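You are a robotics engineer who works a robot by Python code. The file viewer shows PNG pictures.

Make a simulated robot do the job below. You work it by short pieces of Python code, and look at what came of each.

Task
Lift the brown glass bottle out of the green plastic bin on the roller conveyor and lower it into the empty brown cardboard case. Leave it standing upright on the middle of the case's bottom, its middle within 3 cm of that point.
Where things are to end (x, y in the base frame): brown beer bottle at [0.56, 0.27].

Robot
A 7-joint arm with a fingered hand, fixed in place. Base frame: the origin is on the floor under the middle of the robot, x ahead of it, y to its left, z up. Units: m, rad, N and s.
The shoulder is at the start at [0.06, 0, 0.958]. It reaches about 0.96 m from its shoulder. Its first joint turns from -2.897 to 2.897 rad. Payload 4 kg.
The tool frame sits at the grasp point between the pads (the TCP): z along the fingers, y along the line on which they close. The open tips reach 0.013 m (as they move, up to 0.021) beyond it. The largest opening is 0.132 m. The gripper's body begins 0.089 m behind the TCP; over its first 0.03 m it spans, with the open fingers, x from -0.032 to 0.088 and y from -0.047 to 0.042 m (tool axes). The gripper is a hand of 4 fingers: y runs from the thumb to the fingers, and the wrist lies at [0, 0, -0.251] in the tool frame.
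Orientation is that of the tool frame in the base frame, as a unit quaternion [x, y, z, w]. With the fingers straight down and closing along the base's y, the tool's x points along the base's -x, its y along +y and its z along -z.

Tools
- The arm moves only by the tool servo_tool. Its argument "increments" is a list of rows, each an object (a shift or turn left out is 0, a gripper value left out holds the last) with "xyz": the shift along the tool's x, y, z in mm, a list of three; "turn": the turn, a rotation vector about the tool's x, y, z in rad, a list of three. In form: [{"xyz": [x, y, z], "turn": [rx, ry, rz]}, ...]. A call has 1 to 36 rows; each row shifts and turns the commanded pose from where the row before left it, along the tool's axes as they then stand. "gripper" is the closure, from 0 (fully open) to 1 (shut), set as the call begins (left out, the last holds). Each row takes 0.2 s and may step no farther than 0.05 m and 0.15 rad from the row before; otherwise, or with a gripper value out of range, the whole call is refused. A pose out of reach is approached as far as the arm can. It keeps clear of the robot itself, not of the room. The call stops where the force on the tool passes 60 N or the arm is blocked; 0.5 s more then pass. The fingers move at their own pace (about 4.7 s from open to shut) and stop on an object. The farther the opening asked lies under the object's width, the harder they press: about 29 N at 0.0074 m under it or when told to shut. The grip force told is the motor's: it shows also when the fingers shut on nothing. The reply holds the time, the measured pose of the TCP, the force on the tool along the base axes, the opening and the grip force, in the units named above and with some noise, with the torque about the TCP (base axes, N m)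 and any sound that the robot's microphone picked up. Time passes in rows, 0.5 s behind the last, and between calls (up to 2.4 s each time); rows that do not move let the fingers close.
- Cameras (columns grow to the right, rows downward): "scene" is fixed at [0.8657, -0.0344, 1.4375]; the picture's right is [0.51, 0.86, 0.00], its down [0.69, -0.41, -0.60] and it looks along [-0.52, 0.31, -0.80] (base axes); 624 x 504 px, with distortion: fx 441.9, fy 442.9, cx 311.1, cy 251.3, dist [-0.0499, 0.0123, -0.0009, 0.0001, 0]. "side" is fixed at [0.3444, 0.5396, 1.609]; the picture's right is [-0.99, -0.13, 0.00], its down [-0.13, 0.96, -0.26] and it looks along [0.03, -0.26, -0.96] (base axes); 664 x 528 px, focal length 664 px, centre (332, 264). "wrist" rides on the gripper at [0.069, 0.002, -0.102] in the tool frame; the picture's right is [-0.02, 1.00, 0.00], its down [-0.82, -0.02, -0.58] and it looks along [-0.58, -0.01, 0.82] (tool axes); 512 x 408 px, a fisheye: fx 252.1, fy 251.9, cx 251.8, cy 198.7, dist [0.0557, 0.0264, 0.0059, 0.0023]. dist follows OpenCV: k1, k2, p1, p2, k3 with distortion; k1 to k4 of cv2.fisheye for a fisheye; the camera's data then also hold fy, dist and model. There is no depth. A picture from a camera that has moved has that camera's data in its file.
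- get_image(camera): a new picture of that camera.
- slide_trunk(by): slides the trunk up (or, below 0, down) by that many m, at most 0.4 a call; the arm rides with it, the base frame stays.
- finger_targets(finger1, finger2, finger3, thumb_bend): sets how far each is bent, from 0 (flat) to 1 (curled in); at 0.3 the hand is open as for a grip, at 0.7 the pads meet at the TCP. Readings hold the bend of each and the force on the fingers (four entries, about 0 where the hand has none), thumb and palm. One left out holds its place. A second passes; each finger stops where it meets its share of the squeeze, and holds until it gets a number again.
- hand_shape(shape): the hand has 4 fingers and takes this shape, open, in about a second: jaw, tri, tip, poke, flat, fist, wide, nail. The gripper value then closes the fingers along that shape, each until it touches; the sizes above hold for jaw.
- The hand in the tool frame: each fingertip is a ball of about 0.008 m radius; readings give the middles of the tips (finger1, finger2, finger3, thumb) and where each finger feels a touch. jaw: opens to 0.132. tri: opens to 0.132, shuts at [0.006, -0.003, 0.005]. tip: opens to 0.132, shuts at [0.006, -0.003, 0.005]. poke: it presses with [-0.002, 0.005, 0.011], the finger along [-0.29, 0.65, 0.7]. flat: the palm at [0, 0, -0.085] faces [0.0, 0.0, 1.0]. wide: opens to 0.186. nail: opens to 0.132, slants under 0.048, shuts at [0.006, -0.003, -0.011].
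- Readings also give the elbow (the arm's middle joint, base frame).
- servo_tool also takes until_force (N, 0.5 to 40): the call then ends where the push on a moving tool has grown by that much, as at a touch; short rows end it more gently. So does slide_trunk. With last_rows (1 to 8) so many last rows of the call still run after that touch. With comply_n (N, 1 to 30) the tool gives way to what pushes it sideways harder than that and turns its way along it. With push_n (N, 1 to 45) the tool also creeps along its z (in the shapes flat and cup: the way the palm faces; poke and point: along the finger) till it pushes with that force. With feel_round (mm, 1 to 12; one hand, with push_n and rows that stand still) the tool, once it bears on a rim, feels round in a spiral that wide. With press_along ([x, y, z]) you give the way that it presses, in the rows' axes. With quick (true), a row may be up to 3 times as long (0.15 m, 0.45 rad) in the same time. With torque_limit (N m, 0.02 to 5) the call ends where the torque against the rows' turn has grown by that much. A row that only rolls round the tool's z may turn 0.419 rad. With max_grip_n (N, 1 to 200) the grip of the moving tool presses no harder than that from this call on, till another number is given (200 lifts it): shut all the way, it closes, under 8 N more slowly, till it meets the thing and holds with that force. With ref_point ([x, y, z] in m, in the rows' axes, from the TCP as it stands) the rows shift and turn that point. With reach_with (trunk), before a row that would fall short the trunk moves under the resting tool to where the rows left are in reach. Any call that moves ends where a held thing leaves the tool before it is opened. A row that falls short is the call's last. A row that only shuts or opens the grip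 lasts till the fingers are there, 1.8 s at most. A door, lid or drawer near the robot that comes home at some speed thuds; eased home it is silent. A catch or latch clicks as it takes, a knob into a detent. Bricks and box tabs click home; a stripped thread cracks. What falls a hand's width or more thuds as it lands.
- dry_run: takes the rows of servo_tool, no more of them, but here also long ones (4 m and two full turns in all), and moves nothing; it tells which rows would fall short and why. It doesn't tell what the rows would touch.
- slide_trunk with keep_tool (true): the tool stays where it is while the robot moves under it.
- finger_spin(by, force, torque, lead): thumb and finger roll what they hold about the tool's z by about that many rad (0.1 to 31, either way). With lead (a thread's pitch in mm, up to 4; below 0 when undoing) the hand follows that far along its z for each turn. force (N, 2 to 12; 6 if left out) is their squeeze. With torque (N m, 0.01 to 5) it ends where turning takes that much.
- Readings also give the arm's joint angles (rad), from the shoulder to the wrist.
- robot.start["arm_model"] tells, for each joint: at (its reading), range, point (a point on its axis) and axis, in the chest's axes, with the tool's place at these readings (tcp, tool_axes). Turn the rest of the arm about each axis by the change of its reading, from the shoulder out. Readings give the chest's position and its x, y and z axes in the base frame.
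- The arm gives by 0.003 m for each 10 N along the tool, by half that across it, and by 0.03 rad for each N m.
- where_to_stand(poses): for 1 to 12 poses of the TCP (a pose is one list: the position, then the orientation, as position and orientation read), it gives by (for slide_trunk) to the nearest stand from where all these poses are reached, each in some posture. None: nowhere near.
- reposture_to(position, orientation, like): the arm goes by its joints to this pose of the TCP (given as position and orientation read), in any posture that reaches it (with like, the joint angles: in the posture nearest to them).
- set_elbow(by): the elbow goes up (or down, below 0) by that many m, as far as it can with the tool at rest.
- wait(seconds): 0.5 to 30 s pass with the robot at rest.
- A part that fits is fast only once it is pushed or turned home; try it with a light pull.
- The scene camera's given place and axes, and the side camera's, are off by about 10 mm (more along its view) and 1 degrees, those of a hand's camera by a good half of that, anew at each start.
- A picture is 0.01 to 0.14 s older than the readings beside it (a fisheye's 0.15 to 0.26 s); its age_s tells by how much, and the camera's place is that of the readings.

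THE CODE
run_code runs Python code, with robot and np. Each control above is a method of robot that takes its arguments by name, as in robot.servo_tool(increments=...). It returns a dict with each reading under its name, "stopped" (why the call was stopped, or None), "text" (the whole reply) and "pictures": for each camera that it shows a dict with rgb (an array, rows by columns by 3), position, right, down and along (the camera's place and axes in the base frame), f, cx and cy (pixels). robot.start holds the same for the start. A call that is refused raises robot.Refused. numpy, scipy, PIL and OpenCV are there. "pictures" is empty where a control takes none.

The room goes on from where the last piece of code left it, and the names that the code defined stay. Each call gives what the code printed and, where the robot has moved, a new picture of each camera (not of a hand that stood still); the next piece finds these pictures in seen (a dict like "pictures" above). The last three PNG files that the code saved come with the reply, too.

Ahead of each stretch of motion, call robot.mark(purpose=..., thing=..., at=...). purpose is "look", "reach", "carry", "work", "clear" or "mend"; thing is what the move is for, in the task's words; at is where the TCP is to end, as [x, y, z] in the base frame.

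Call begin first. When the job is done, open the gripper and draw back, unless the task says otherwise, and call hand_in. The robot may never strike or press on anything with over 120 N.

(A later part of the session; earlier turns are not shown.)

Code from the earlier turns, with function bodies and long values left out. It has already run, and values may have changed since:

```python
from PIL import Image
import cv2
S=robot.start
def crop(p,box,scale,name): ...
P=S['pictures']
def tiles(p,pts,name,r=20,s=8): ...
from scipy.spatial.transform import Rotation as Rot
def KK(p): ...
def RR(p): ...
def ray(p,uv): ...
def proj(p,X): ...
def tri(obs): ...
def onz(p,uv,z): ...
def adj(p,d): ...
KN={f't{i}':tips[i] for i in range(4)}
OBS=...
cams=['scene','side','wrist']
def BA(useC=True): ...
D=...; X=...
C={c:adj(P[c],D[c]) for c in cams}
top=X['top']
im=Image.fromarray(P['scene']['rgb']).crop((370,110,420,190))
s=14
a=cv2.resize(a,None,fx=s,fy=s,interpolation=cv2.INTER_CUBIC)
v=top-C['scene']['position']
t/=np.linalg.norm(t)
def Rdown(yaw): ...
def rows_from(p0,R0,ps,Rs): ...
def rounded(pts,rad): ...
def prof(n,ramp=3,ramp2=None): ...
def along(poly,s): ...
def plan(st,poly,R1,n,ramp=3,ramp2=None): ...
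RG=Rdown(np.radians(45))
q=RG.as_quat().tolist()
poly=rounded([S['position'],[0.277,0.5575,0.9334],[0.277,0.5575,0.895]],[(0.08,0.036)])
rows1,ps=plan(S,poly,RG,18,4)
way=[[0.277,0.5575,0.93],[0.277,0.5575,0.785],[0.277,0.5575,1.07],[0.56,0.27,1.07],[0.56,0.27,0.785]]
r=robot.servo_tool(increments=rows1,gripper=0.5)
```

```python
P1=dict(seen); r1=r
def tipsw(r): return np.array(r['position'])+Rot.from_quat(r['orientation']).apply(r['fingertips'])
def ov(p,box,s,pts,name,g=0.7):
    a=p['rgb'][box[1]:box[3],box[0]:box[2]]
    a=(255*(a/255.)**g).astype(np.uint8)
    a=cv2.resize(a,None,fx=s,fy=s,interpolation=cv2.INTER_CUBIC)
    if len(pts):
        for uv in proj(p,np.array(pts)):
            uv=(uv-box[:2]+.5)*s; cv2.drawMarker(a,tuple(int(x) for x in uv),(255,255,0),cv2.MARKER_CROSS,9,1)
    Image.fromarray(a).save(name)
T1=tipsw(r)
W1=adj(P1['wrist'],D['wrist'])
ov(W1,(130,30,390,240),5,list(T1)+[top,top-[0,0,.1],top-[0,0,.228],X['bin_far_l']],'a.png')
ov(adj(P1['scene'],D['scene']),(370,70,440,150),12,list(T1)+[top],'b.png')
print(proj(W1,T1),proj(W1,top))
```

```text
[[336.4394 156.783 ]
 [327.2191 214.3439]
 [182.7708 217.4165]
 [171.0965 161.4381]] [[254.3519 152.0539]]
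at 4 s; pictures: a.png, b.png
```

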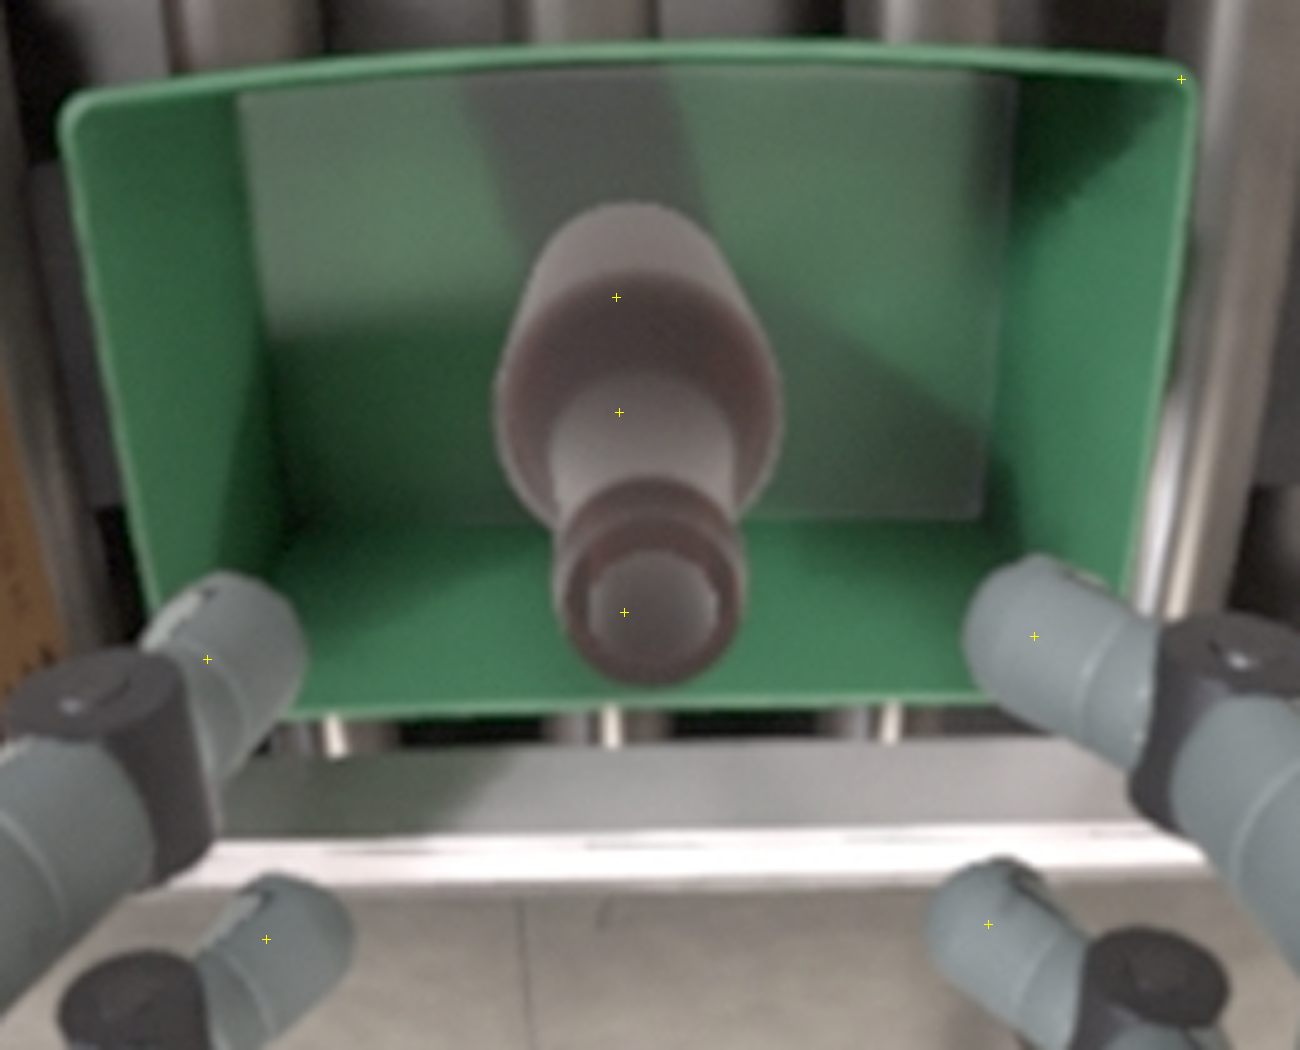

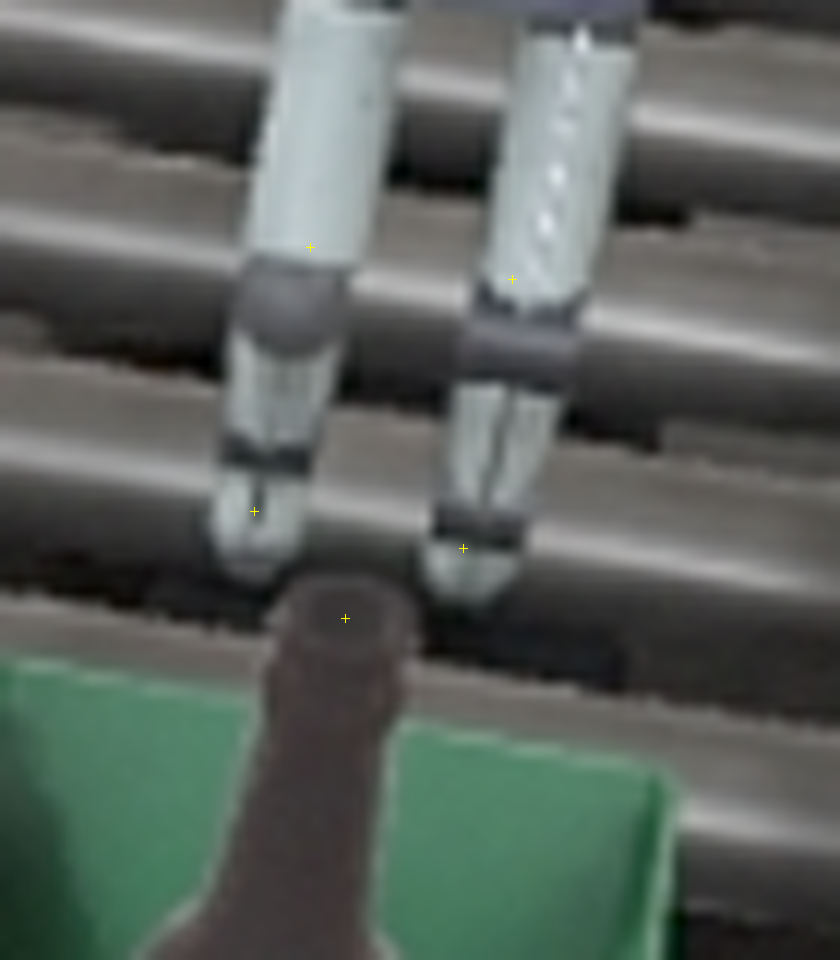

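```python
def w(u,v): return (130+u/5-.5,30+v/5-.5)
KN.update({f'u{i}':T1[i] for i in range(4)})
OBS+=[('wrist',P1['wrist'],'top',w(653,603),0.5),('wrist',P1['wrist'],'bin_far_l',w(1188,70),1.5)]
OBS+=[('wrist',P1['wrist'],f'u{i}',w(*uv),1.2) for i,uv in enumerate([(1040,630),(987,919),(291,935),(229,648)])]
OBS+=[('scene',P1['scene'],'u3',(370+256/12-.5,70+535/12-.5),1.0),('scene',P1['scene'],'u2',(370+468/12-.5,70+562/12-.5),1.0)]
D,X,s=BA(True)
print(D);top=X['top'];print(top,np.mean([X[f'c{i}'] for i in (1,2,3,4)],0))
print('tool frame',Rot.from_quat(r['orientation']).inv().apply(top-r['position']))
C={c:adj(P[c],D[c]) for c in cams};W1=adj(P1['wrist'],D['wrist'])
print('bin floor',tri([(C['scene'],(340+205/8-.5,100+490/8-.5)),(C['side'],(270+780/4-.5,350+640/4-.5))]),tri([(C['scene'],(340+610/8-.5,100+560/8-.5)),(W1,w(980,518))]))
for z in (0.60,0.61,0.62):
    print(z,onz(C['scene'],(369.3,258.3),z),(X['c1']+X['c2'])/2,onz(C['side'],(149,164),z),(X['c3']+X['c4'])/2, onz(W1,w(635,201),z)-top)
pts=[]
for dz,rad in [(0,0.0125),(0.075,0.0165),(0.105,0.03),(0.228,0.03)]:
    pts+=[top+[rad*np.cos(a),rad*np.sin(a),-dz] for a in np.linspace(0,6.28,17)]
ov(W1,(210,55,310,180),9,pts,'a.png')
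```

```text
cost 9.435200655236624
{'scene': array([ 0.0057, -0.0042,  0.0019,  0.0014,  0.0114, -0.0054]), 'side': array([ 0.0034,  0.0043,  0.0029,  0.0135, -0.0037, -0.01  ]), 'wrist': array([-0.0033,  0.001 , -0.0057,  0.0011,  0.0033,  0.0027])}
[0.2741 0.5584 0.8443] [0.5613 0.2727 0.8513]
tool frame [0.0008 0.0033 0.0514]
bin floor (array([0.148 , 0.5886, 0.6209]), [array([0.1, 0. ]), array([ 0.2, -0.2])]) (array([0.2443, 0.6895, 0.6192]), [array([ 0., -0.]), array([-0., -0.])])
0.6 [0.4137 0.4154 0.6   ] [0.4208 0.4106 0.8519] [0.7054 0.1297 0.6   ] [0.7017 0.1349 0.8507] [-0.0206 -0.0164 -0.2443]
0.61 [0.4191 0.4101 0.61  ] [0.4208 0.4106 0.8519] [0.7018 0.1338 0.61  ] [0.7017 0.1349 0.8507] [-0.0213 -0.0173 -0.2343]
0.62 [0.4245 0.4048 0.62  ] [0.4208 0.4106 0.8519] [0.6982 0.1379 0.62  ] [0.7017 0.1349 0.8507] [-0.0219 -0.0182 -0.2243]
at 4 s; pictures: a.png
```

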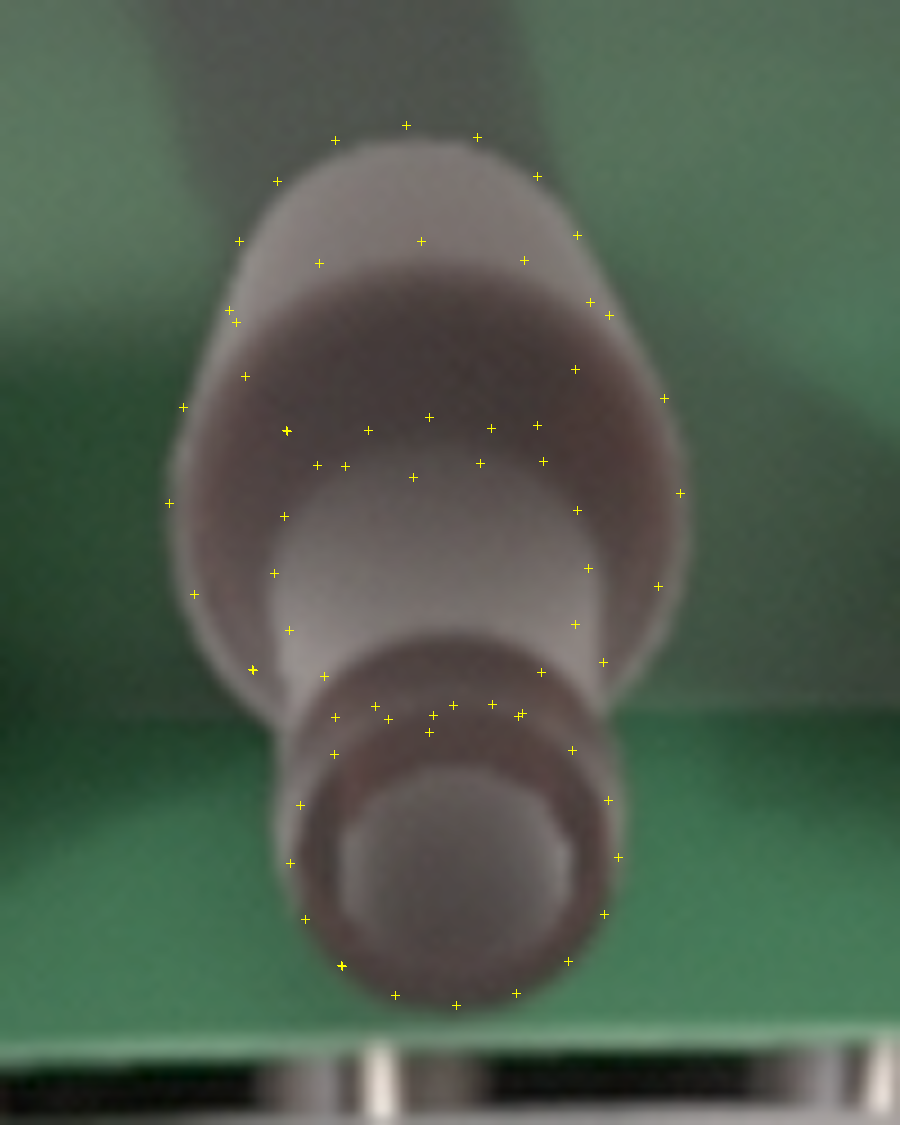

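```python
G=np.array([0.2744,0.5586,0.788])
robot.mark(purpose='reach',thing='brown glass bottle',at=G.tolist())
rows,ps=plan(r,np.array([r['position'],G]),RG,7,2,3)
r=robot.servo_tool(increments=rows,gripper=0.62)
print(r['text'])
```

```text
clock: 5.8
position: [0.2763, 0.5589, 0.7876]
orientation: [-0.382, 0.924, -0.001, 0.002]
force: [1.2, 0.1, -0.2]
moment: [-0.01, -0.02, -0.04]
grip_width: 0.0495
gripper_force: 0.0
shape: jaw
bend: [0.55, 0.55, 0.55, 0.55]
finger forces: [0.0, 0.0, 0.1, 0.0, 0.1, 0.0]
fingertips: [[0.0178, 0.0336, 0.0052], [-0.0175, 0.0332, 0.0046], [-0.0185, -0.032, 0.0048], [0.018, -0.0331, 0.005]]
joint angles: [-1.005, 0.853, 0.347, 1.293, -0.304, 1.044, -0.962]
elbow: [0.21, 0.2607, 1.1707]
joints allow a turn about the tool's z of: [4.712, -2.443]
trunk travel left (down, up): [-0.403, 0.187]
chest position: [0.0005, -0.0001, 0.9588]
chest axes: [[1.0, -0.0003, -0.0001], [0.0003, 1.0, -0.0002], [0.0001, 0.0002, 1.0]]
at 6 s; pictures: scene, wrist, side
```

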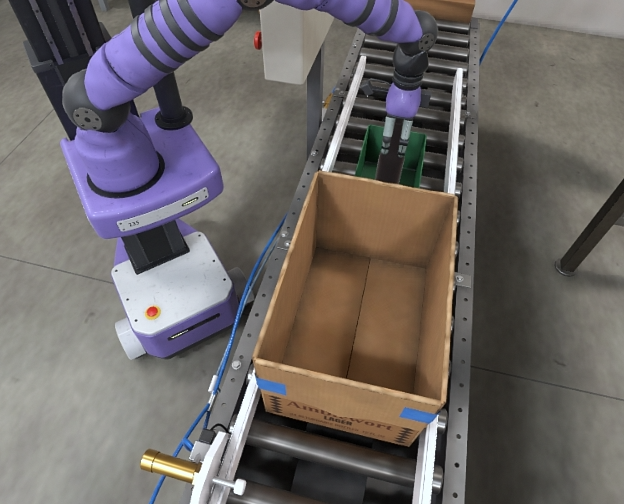

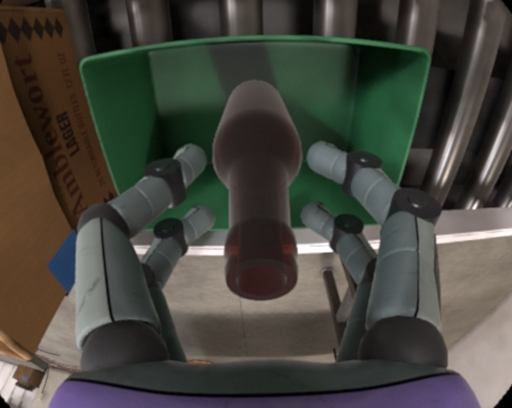

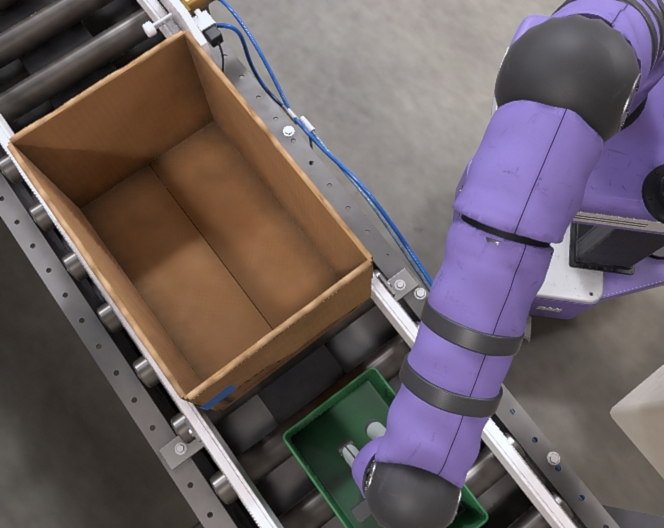

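```python
P2=dict(seen);r2=r;T2=tipsw(r);W2=adj(P2['wrist'],D['wrist'])
ov(W2,(170,70,350,310),5,list(T2)+[top],'a.png')
ov(adj(P2['scene'],D['scene']),(365,105,425,185),12,list(T2)+[top],'b.png')
t2=tri([(W1,w(653,603)),(W2,(261.7,279))]);print(t2,Rot.from_quat(r['orientation']).inv().apply(t2[0]-r['position']))
```

```text
(array([0.2753, 0.5593, 0.8411]), [array([-0.5,  0. ]), array([0.9, 0. ])]) [ 0.0003  0.0008 -0.0535]
at 6 s; pictures: a.png, b.png
```

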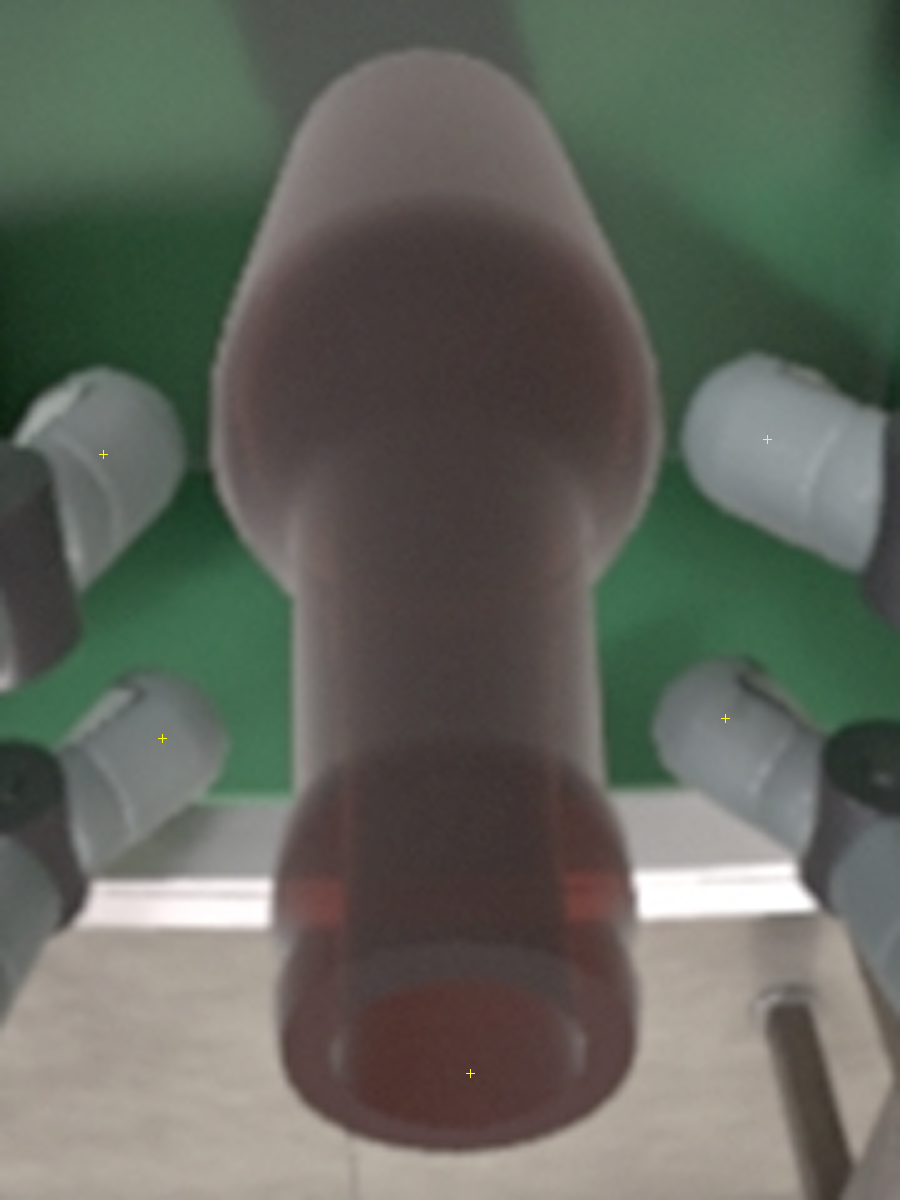

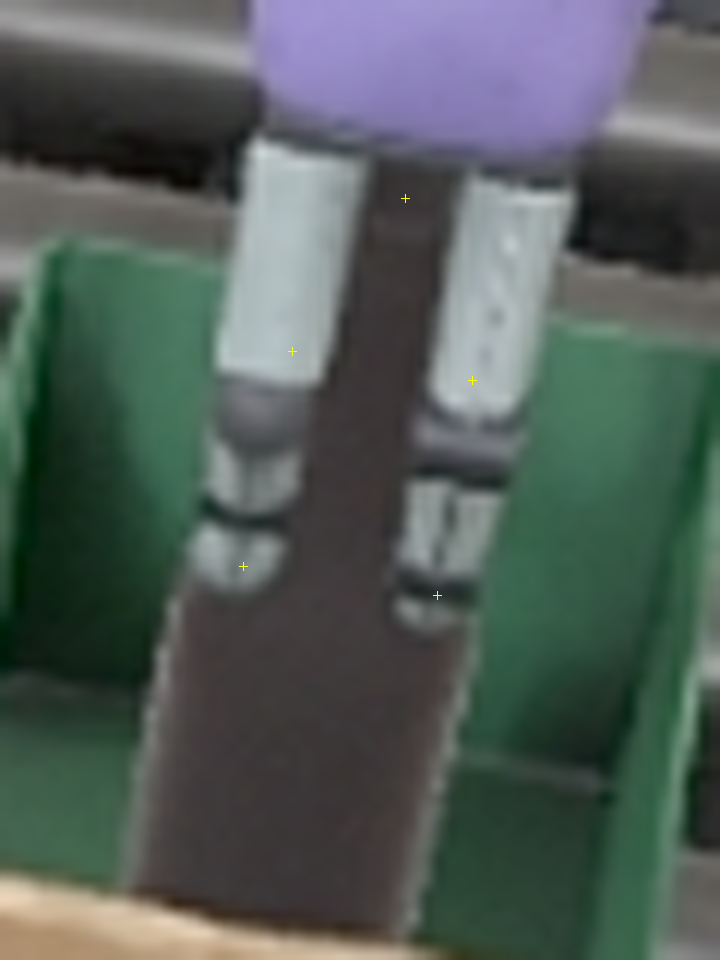

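```python
r=robot.servo_tool(increments=[{}],gripper=1.0,max_grip_n=18)
print(r['text'])
```

```text
clock: 8.2
position: [0.2757, 0.5591, 0.787]
orientation: [-0.382, 0.924, 0.0, 0.001]
force: [0.3, -0.2, -0.1]
mean force: [0.07, -0.14, 0.11]
moment: [-0.04, -0.02, -0.03]
grip_width: 0.0081
gripper_force: 12.7
shape: jaw
bend: [0.7, 0.69, 0.68, 0.69]
finger forces: [14.2, 12.4, 14.7, 0.0, 10.7, 0.0]
fingertips: [[0.0179, 0.0097, 0.0042], [-0.0174, 0.011, 0.0039], [-0.0185, -0.0122, 0.0036], [0.0203, -0.0045, 0.0016]]
touch: [[0.0134, 0.0078, 0.0085], [-0.0138, 0.0087, 0.007], [-0.0141, -0.0095, 0.009], [0.0147, -0.0032, 0.004]]
joint angles: [-1.005, 0.855, 0.347, 1.295, -0.304, 1.042, -0.962]
elbow: [0.21, 0.2607, 1.1707]
joints allow a turn about the tool's z of: [4.712, -2.443]
trunk travel left (down, up): [-0.403, 0.187]
chest position: [0.0006, -0.0001, 0.9588]
chest axes: [[1.0, -0.0002, -0.0002], [0.0002, 1.0, -0.0002], [0.0002, 0.0002, 1.0]]
at 8 s; pictures: scene, wrist, side
```

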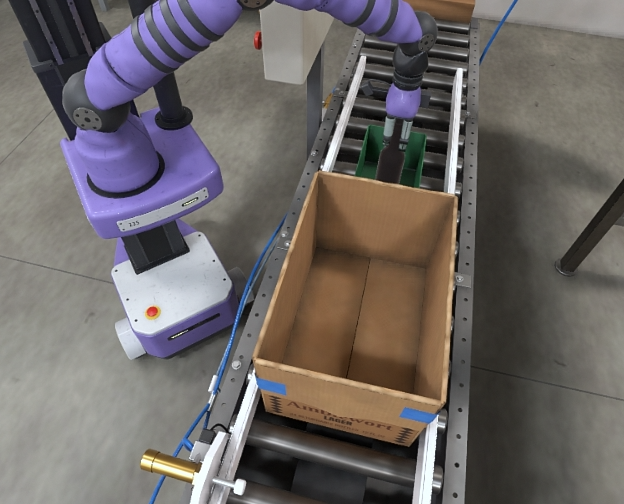

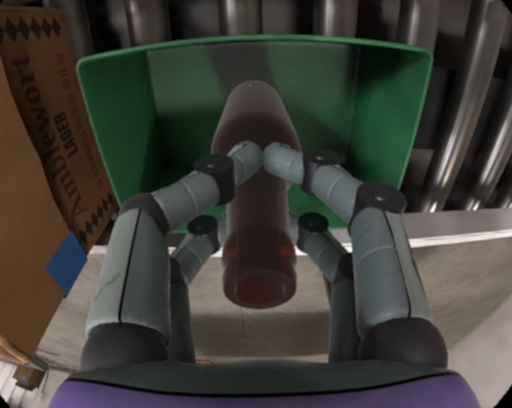

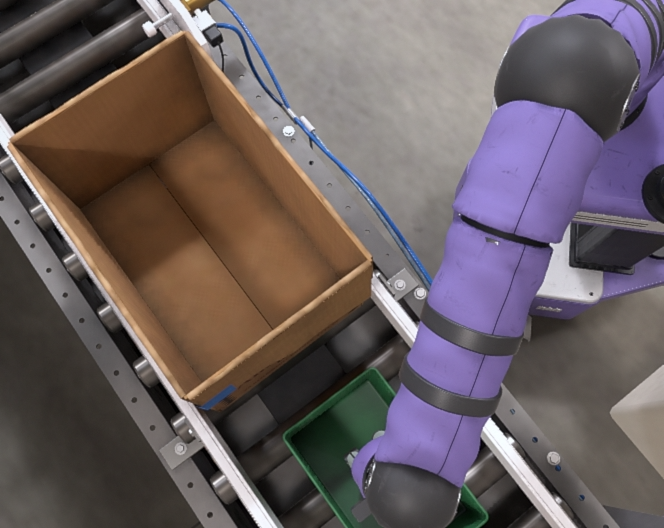

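```python
P3=dict(seen);r3=r
robot.mark(purpose='carry',thing='brown glass bottle',at=[0.2757,0.5591,0.917])
r=robot.slide_trunk(by=0.13)
print(r['text'])
```

```text
clock: 10.3
position: [0.2757, 0.5587, 0.9154]
orientation: [-0.382, 0.924, -0.001, 0.002]
force: [0.4, 0.7, -1.8]
moment: [0.02, 0.01, -0.04]
grip_width: 0.0058
gripper_force: 17.7
shape: jaw
bend: [0.7, 0.7, 0.68, 0.72]
finger forces: [25.4, 17.7, 21.9, 0.0, 17.5, 0.0]
fingertips: [[0.0173, 0.0084, 0.0044], [-0.0174, 0.0106, 0.0039], [-0.0186, -0.0128, 0.0058], [0.0196, -0.0028, 0.0026]]
touch: [[0.0149, 0.0059, 0.0097], [-0.0138, 0.0076, 0.008], [-0.0141, -0.0093, 0.009], [0.0162, -0.0016, 0.0018]]
joint angles: [-1.011, 0.853, 0.339, 1.295, -0.297, 1.04, -0.965]
elbow: [0.2086, 0.2614, 1.3033]
trunk travel left (down, up): [-0.533, 0.057]
chest position: [-0.0001, 0.0003, 1.0882]
chest axes: [[1.0, -0.0001, -0.0002], [0.0001, 1.0, -0.0002], [0.0002, 0.0002, 1.0]]
at 10 s; pictures: scene, wrist, side
```

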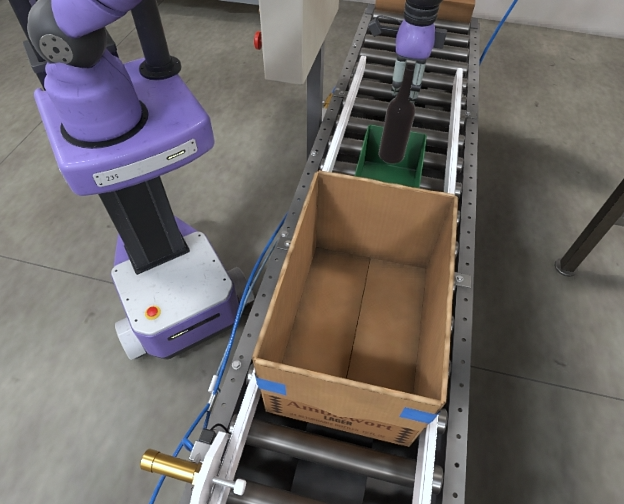

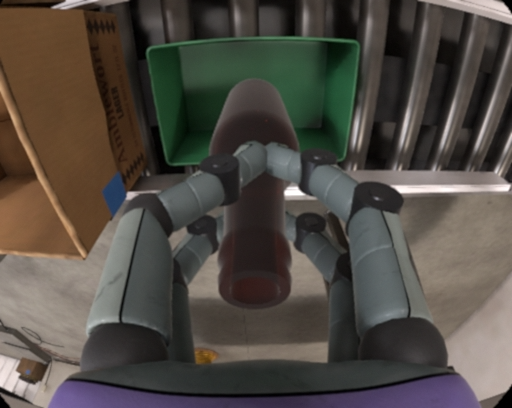

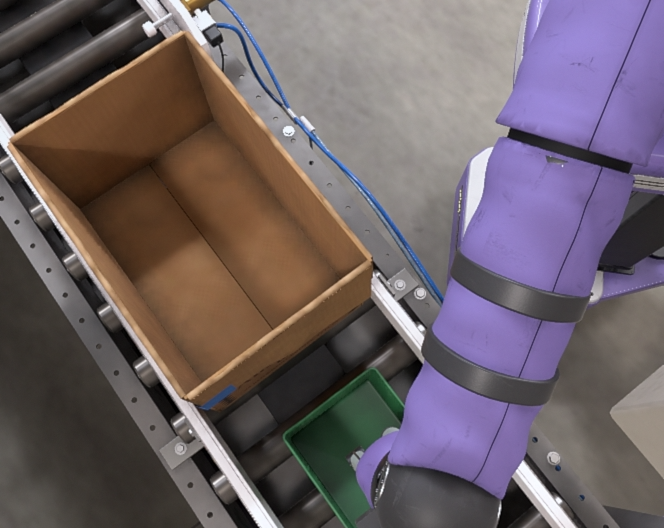

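```python
P4=dict(seen);r4=r;W4=adj(P4['wrist'],D['wrist'])
p=np.array(r['position'])
pts=[]
for dz,rad in [(-0.055,0.0125),(0.05,0.03),(0.173,0.028)]:
    pts+=[p+[rad*np.cos(a),rad*np.sin(a),-dz] for a in np.linspace(0,6.28,17)]
ov(W4,(170,60,350,320),4,pts,'a.png')
ov(adj(P4['scene'],D['scene']),(365,50,435,175),9,pts,'b.png')
T=np.array([0.5605,0.2712])
poly=rounded([p,[p[0],p[1],1.08],[*T,1.08],[*T,0.81]],[(0.12,0.13),(0.13,0.12)])
rows,ps=plan(r,poly,RG,30,4,6)
print(ps,max(np.linalg.norm(x['xyz']) for x in rows))
print(robot.dry_run(increments=rows+[{'xyz':[0,0,40]}])['text'])
```

```text
[[0.2757 0.5587 0.9191]
 [0.2757 0.5587 0.9303]
 [0.2757 0.5587 0.9489]
 [0.2761 0.5583 0.975 ]
 [0.2796 0.5548 1.0043]
 [0.2879 0.5464 1.0316]
 [0.3017 0.5324 1.0538]
 [0.3198 0.5142 1.0688]
 [0.3399 0.4938 1.0768]
 [0.3608 0.4728 1.0798]
 [0.3818 0.4516 1.08  ]
 [0.4027 0.4304 1.08  ]
 [0.4237 0.4093 1.08  ]
 [0.4447 0.3881 1.08  ]
 [0.4657 0.3669 1.08  ]
 [0.4866 0.3458 1.0788]
 [0.5072 0.325  1.0732]
 [0.5265 0.3055 1.0617]
 [0.5425 0.2893 1.0427]
 [0.5534 0.2783 1.0174]
 [0.559  0.2727 0.9887]
 [0.5605 0.2712 0.959 ]
 [0.5605 0.2712 0.9292]
 [0.5605 0.2712 0.8994]
 [0.5605 0.2712 0.8721]
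 [0.5605 0.2712 0.8497]
 [0.5605 0.2712 0.8324]
 [0.5605 0.2712 0.8199]
 [0.5605 0.2712 0.8125]
 [0.5605 0.2712 0.81  ]] 29.806639323743617
every row is in reach
fingertips at the last pose, as now bent (base frame): [[0.539, 0.264, 0.767], [0.564, 0.29, 0.766], [0.58, 0.274, 0.765], [0.545, 0.255, 0.769]]
at 10 s; pictures: scene, wrist, side, a.png, b.png
```

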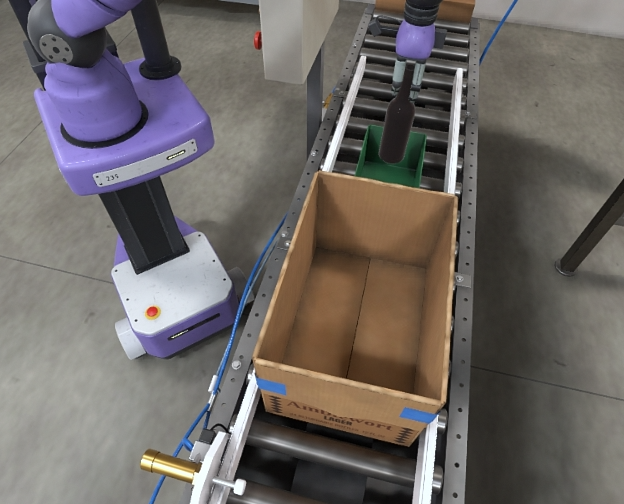

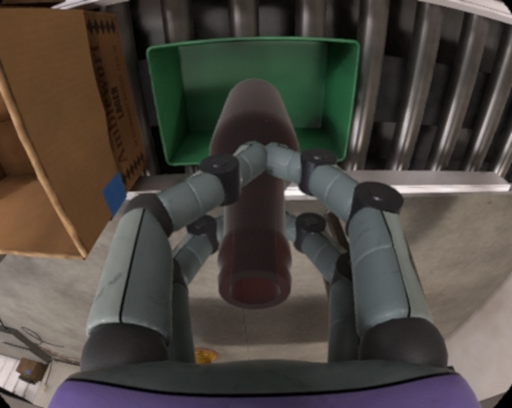

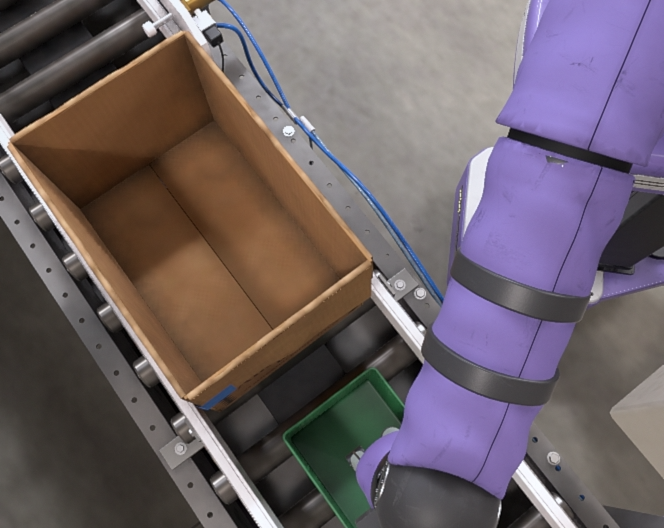

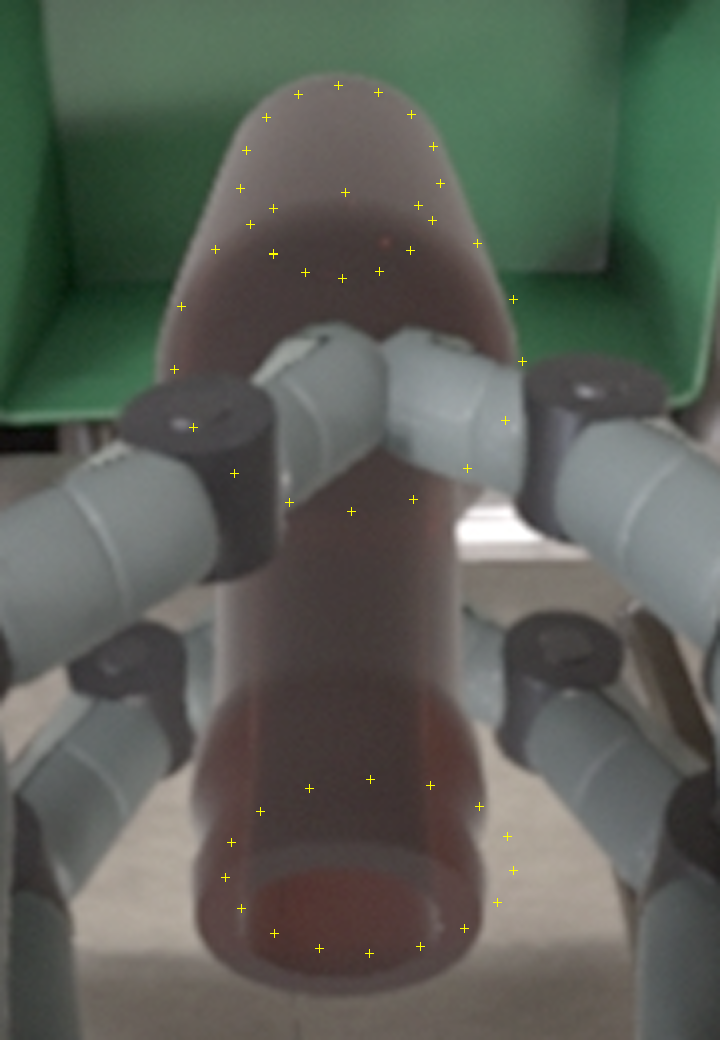

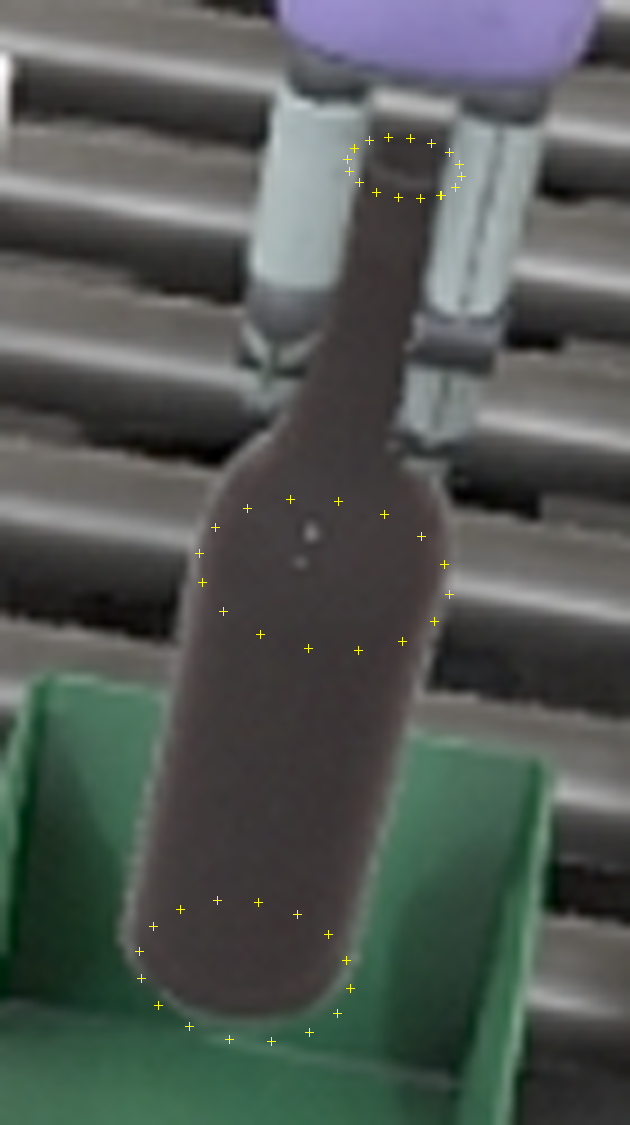

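```python
poly=rounded([p,[p[0],p[1],1.07],[*T,1.07],[*T,0.803]],[(0.12,0.13),(0.13,0.12)])
rows,ps=plan(r,poly,RG,28,4,6)
robot.mark(purpose='carry',thing='brown glass bottle',at=[T[0],T[1],0.78])
r=robot.servo_tool(increments=rows)
print(r['text'])
```

```text
clock: 16.4
position: [0.559, 0.2707, 0.8019]
orientation: [-0.383, 0.924, -0.001, -0.002]
force: [0.3, -0.7, -2.9]
moment: [0.0, 0.0, -0.01]
grip_width: 0.0057
gripper_force: 18.2
shape: jaw
bend: [0.7, 0.7, 0.67, 0.72]
finger forces: [24.8, 17.8, 22.2, 0.0, 20.4, 0.1]
fingertips: [[0.0173, 0.0084, 0.0044], [-0.0179, 0.0091, 0.005], [-0.0186, -0.0128, 0.0058], [0.0196, -0.0028, 0.0026]]
touch: [[0.0147, 0.005, 0.0074], [-0.014, 0.0062, 0.0077], [-0.0141, -0.0117, 0.0091], [0.0158, -0.0011, 0.0018]]
joint angles: [-0.346, 0.955, 0.244, 1.473, -0.295, 0.752, -1.649]
elbow: [0.3611, 0.1173, 1.2704]
joints allow a turn about the tool's z of: [5.585, -1.745]
trunk travel left (down, up): [-0.533, 0.057]
chest position: [-0.0, 0.0002, 1.0883]
chest axes: [[1.0, -0.0001, -0.0003], [0.0001, 1.0, -0.0002], [0.0003, 0.0002, 1.0]]
at 16 s; pictures: scene, wrist, side
```

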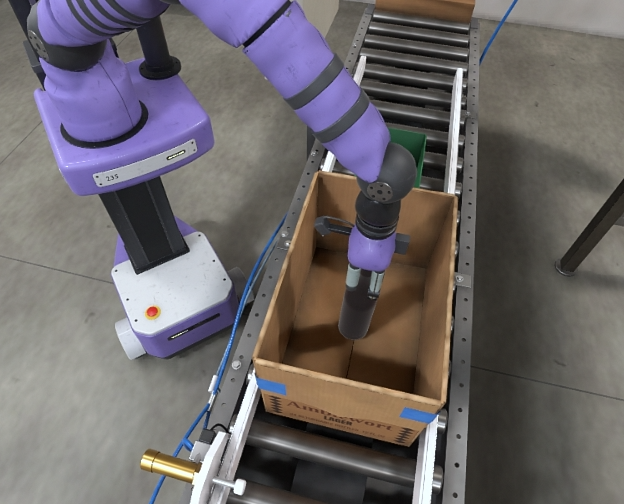

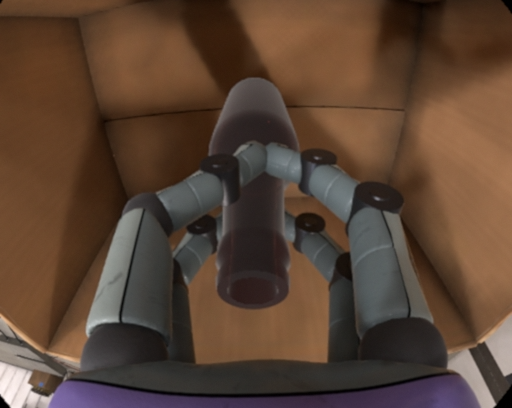

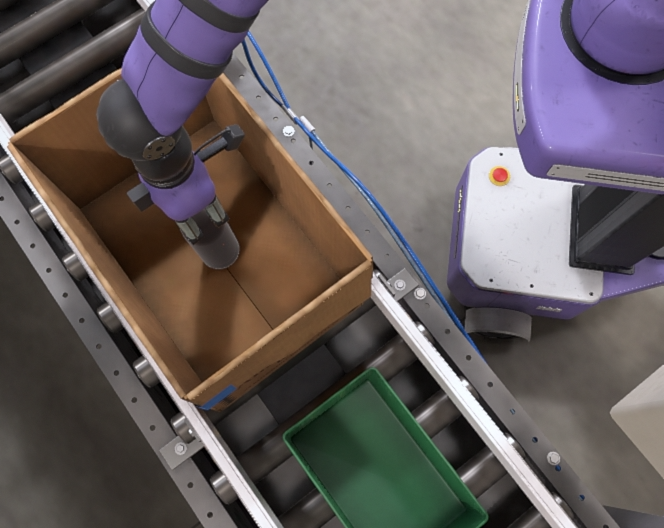

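```python
P5=dict(seen);r5=r;W5=adj(P5['wrist'],D['wrist'])
p=np.array(r['position'])
pts=[]
for dz,rad in [(0.05,0.03),(0.167,0.028)]:
    pts+=[p+[rad*np.cos(a),rad*np.sin(a),-dz] for a in np.linspace(0,6.28,17)]
ov(adj(P5['side'],D['side']),(165,185,255,285),9,pts,'a.png')
ov(adj(P5['scene'],D['scene']),(325,250,400,350),9,pts,'b.png')
for z in (0.60,0.61,0.62):
    a,b=onz(W5,(104,121),z),onz(W5,(406,110),z);print(a,b,(a+b)/2,np.linalg.norm(a-b))
Rt=Rot.from_quat(r['orientation'])
print('top',RG.inv().apply(onz(W5,(252.5,287),p[2]+0.0555)-p),'foot edge',RG.inv().apply(onz(W5,(254,77),p[2]-0.165)-p))
p2=np.array(r2['position'])
print('before: top',RG.inv().apply(onz(W2,(261.7,279),p2[2]+0.0535)-p2),'foot edge',RG.inv().apply(onz(W2,(255,79.5),p2[2]-0.165)-p2))
```

```text
[0.7102 0.1353 0.6   ] [0.4158 0.4211 0.6   ] [0.563  0.2782 0.6   ] 0.41027977779822944
[0.7037 0.138  0.61  ] [0.4188 0.4146 0.61  ] [0.5613 0.2763 0.61  ] 0.3970420085564844
[0.6972 0.1408 0.62  ] [0.4218 0.4081 0.62  ] [0.5595 0.2744 0.62  ] 0.38380423931473934
top [-0.0039 -0.0015 -0.0555] foot edge [0.034  0.0022 0.165 ]
before: top [ 0.0005  0.0006 -0.0535] foot edge [0.0319 0.0019 0.165 ]
at 16 s; pictures: a.png, b.png
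```

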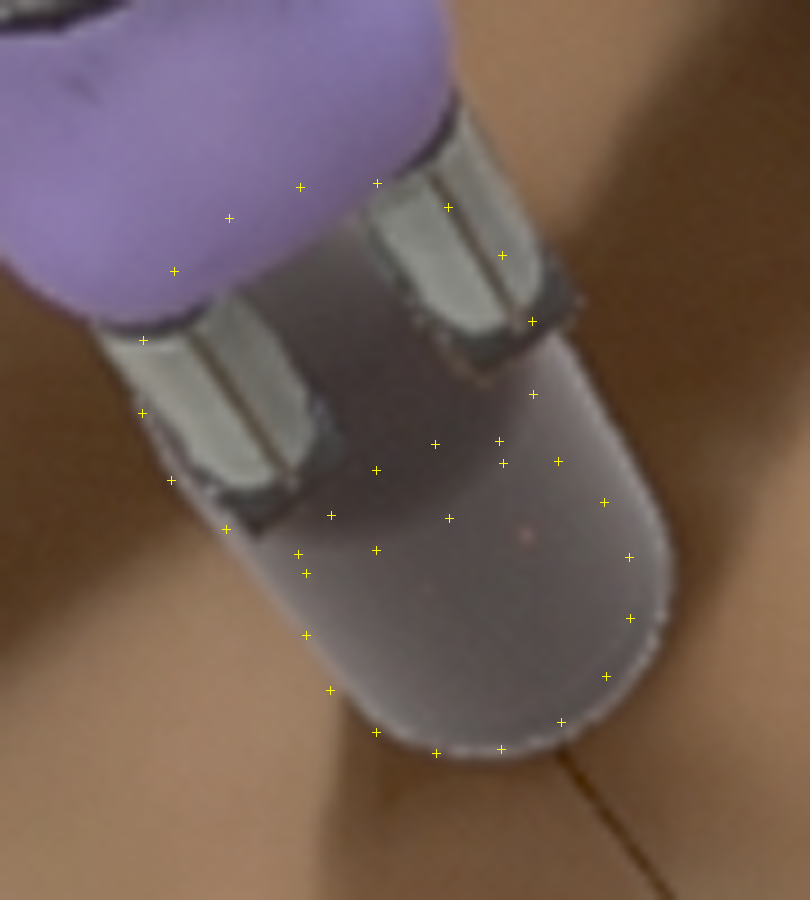

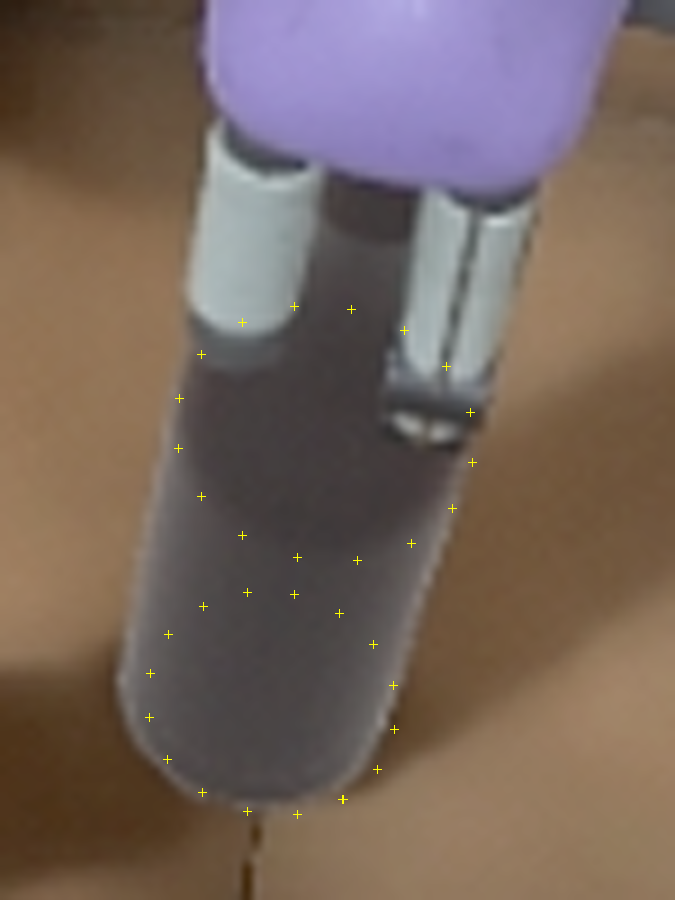

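```python
RP=RG*Rot.from_rotvec([0.009,-0.022,0])
dz=np.cumsum([3,4,4,3]+[1.5]*14)/1000
fr=np.minimum(1,(np.arange(len(dz))+1)/4)
ps=[np.r_[p[:2]+(np.array([0.560,0.272])-p[:2])*f,p[2]-d] for f,d in zip(fr,dz)]
wv=(Rt.inv()*RP).as_rotvec()
rows=rows_from(p,Rt,ps,[Rt*Rot.from_rotvec(wv*f) for f in fr])
robot.mark(purpose='carry',thing='brown glass bottle',at=[0.560,0.272,0.782])
r=robot.servo_tool(increments=rows,until_force=3)
print(r['text'])
```

```text
clock: 18.2
position: [0.5593, 0.2722, 0.7903]
orientation: [-0.38, 0.925, 0.003, 0.008]
force: [-0.5, 0.1, -0.7]
moment: [-0.01, 0.0, -0.01]
grip_width: 0.0057
gripper_force: 18.0
shape: jaw
bend: [0.7, 0.7, 0.67, 0.72]
finger forces: [25.5, 17.9, 22.5, 0.0, 20.5, 0.0]
fingertips: [[0.0173, 0.0084, 0.0044], [-0.0179, 0.0091, 0.005], [-0.0186, -0.0128, 0.0058], [0.0196, -0.0028, 0.0026]]
touch: [[0.0148, 0.0063, 0.0084], [-0.0145, 0.0062, 0.0076], [-0.0129, -0.011, 0.0095], [0.0161, -0.0014, 0.0021]]
joint angles: [-0.344, 0.972, 0.239, 1.489, -0.3, 0.7, -1.641]
elbow: [0.3665, 0.1206, 1.2666]
joints allow a turn about the tool's z of: [5.585, -1.745]
trunk travel left (down, up): [-0.533, 0.057]
chest position: [-0.0, 0.0001, 1.0882]
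chest axes: [[1.0, -0.0001, -0.0003], [0.0001, 1.0, -0.0001], [0.0003, 0.0001, 1.0]]
stopped in row 7: the force on the tool changed by as much as was asked; the commanded pose now lies on the row's line, as far along as the tool got
at 18 s; pictures: scene, wrist, side
```

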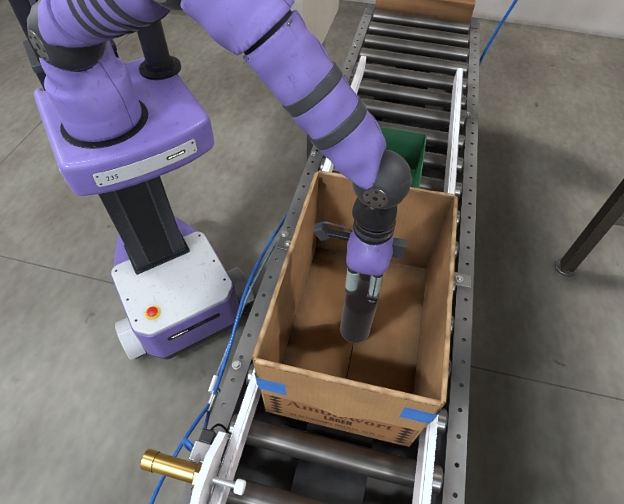

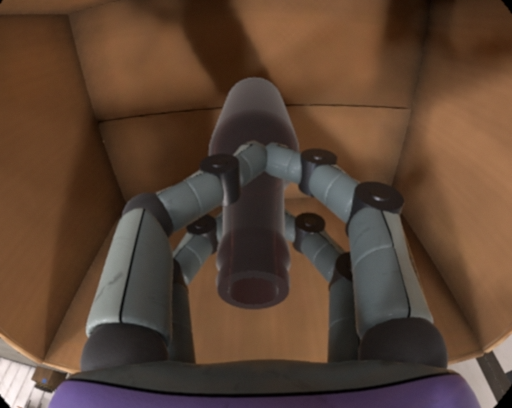

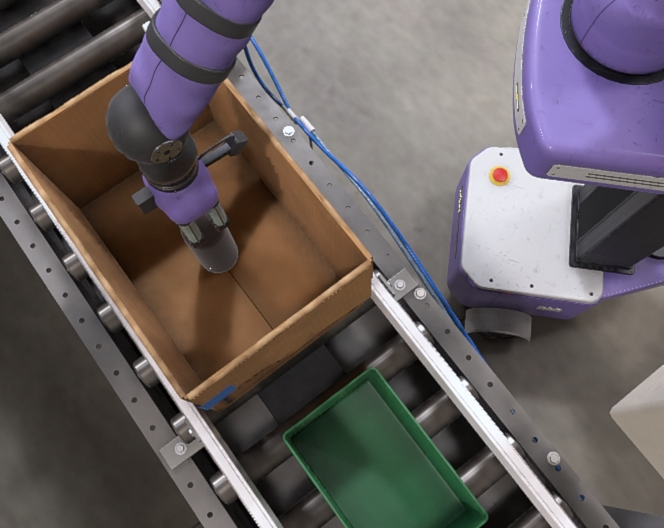

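```python
robot.mark(purpose='clear',thing='brown glass bottle',at=r['position'])
r=robot.servo_tool(increments=[{}],gripper=0.55)
print(r['text'])
```

```text
clock: 19.3
position: [0.5594, 0.2723, 0.7899]
orientation: [-0.38, 0.925, 0.003, 0.008]
force: [-0.1, -0.1, 1.0]
mean force: [-0.28, -0.19, -0.15]
moment: [0.0, 0.02, -0.02]
grip_width: 0.0597
gripper_force: 0.1
shape: jaw
bend: [0.52, 0.52, 0.52, 0.52]
finger forces: [0.0, 0.1, 0.1, 0.1, 0.0, 0.1]
fingertips: [[0.0185, 0.0384, 0.0053], [-0.0175, 0.0381, 0.0048], [-0.018, -0.0378, 0.0062], [0.0183, -0.0383, 0.0045]]
joint angles: [-0.344, 0.972, 0.239, 1.487, -0.3, 0.7, -1.641]
elbow: [0.3665, 0.1206, 1.2666]
joints allow a turn about the tool's z of: [5.585, -1.745]
trunk travel left (down, up): [-0.533, 0.057]
chest position: [-0.0001, 0.0001, 1.0883]
chest axes: [[1.0, -0.0001, -0.0002], [0.0001, 1.0, -0.0001], [0.0002, 0.0001, 1.0]]
at 19 s; pictures: scene, wrist, side
```

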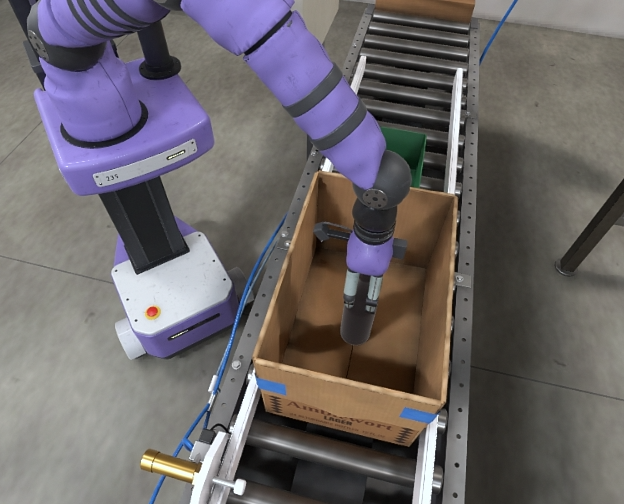

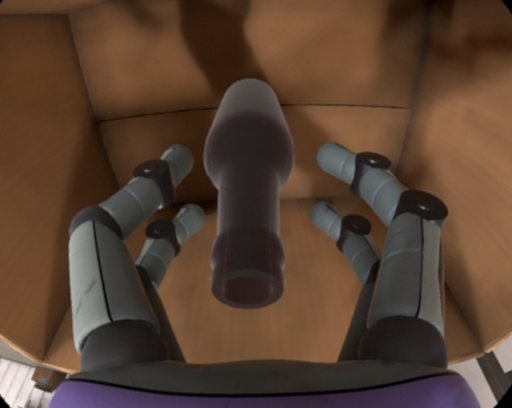

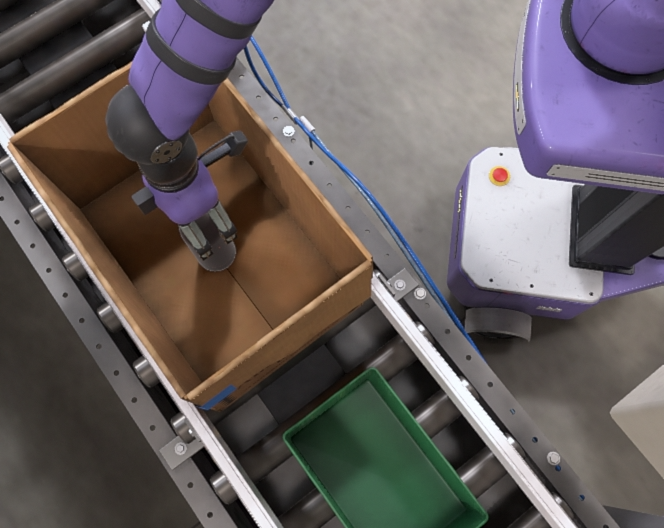

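```python
p=np.array(r['position']);E=np.r_[p[:2],1.0]
robot.mark(purpose='clear',thing='brown glass bottle',at=E.tolist())
rows,ps=plan(r,np.array([p,E]),RG,9,3,3)
r=robot.servo_tool(increments=rows,gripper=0.0)
print(r['text'])
```

```text
clock: 21.4
position: [0.5576, 0.2738, 0.9995]
orientation: [-0.383, 0.924, -0.002, 0.005]
force: [0.2, 0.0, 0.2]
moment: [0.02, 0.0, -0.01]
grip_width: 0.1312
gripper_force: 0.1
shape: jaw
bend: [0.3, 0.3, 0.3, 0.3]
finger forces: [0.0, 0.1, 0.0, 0.0, 0.0, 0.0]
fingertips: [[0.0182, 0.074, 0.0049], [-0.0179, 0.0742, 0.0059], [-0.0175, -0.0738, 0.0061], [0.018, -0.0741, 0.0051]]
joint angles: [-0.297, 0.667, 0.335, 1.377, -0.232, 1.129, -1.695]
elbow: [0.3004, 0.0872, 1.3572]
joints allow a turn about the tool's z of: [5.411, -1.745]
trunk travel left (down, up): [-0.533, 0.057]
chest position: [-0.0002, 0.0001, 1.0883]
chest axes: [[1.0, -0.0001, -0.0001], [0.0001, 1.0, 0.0], [0.0001, 0.0, 1.0]]
at 21 s; pictures: scene, wrist, side
```

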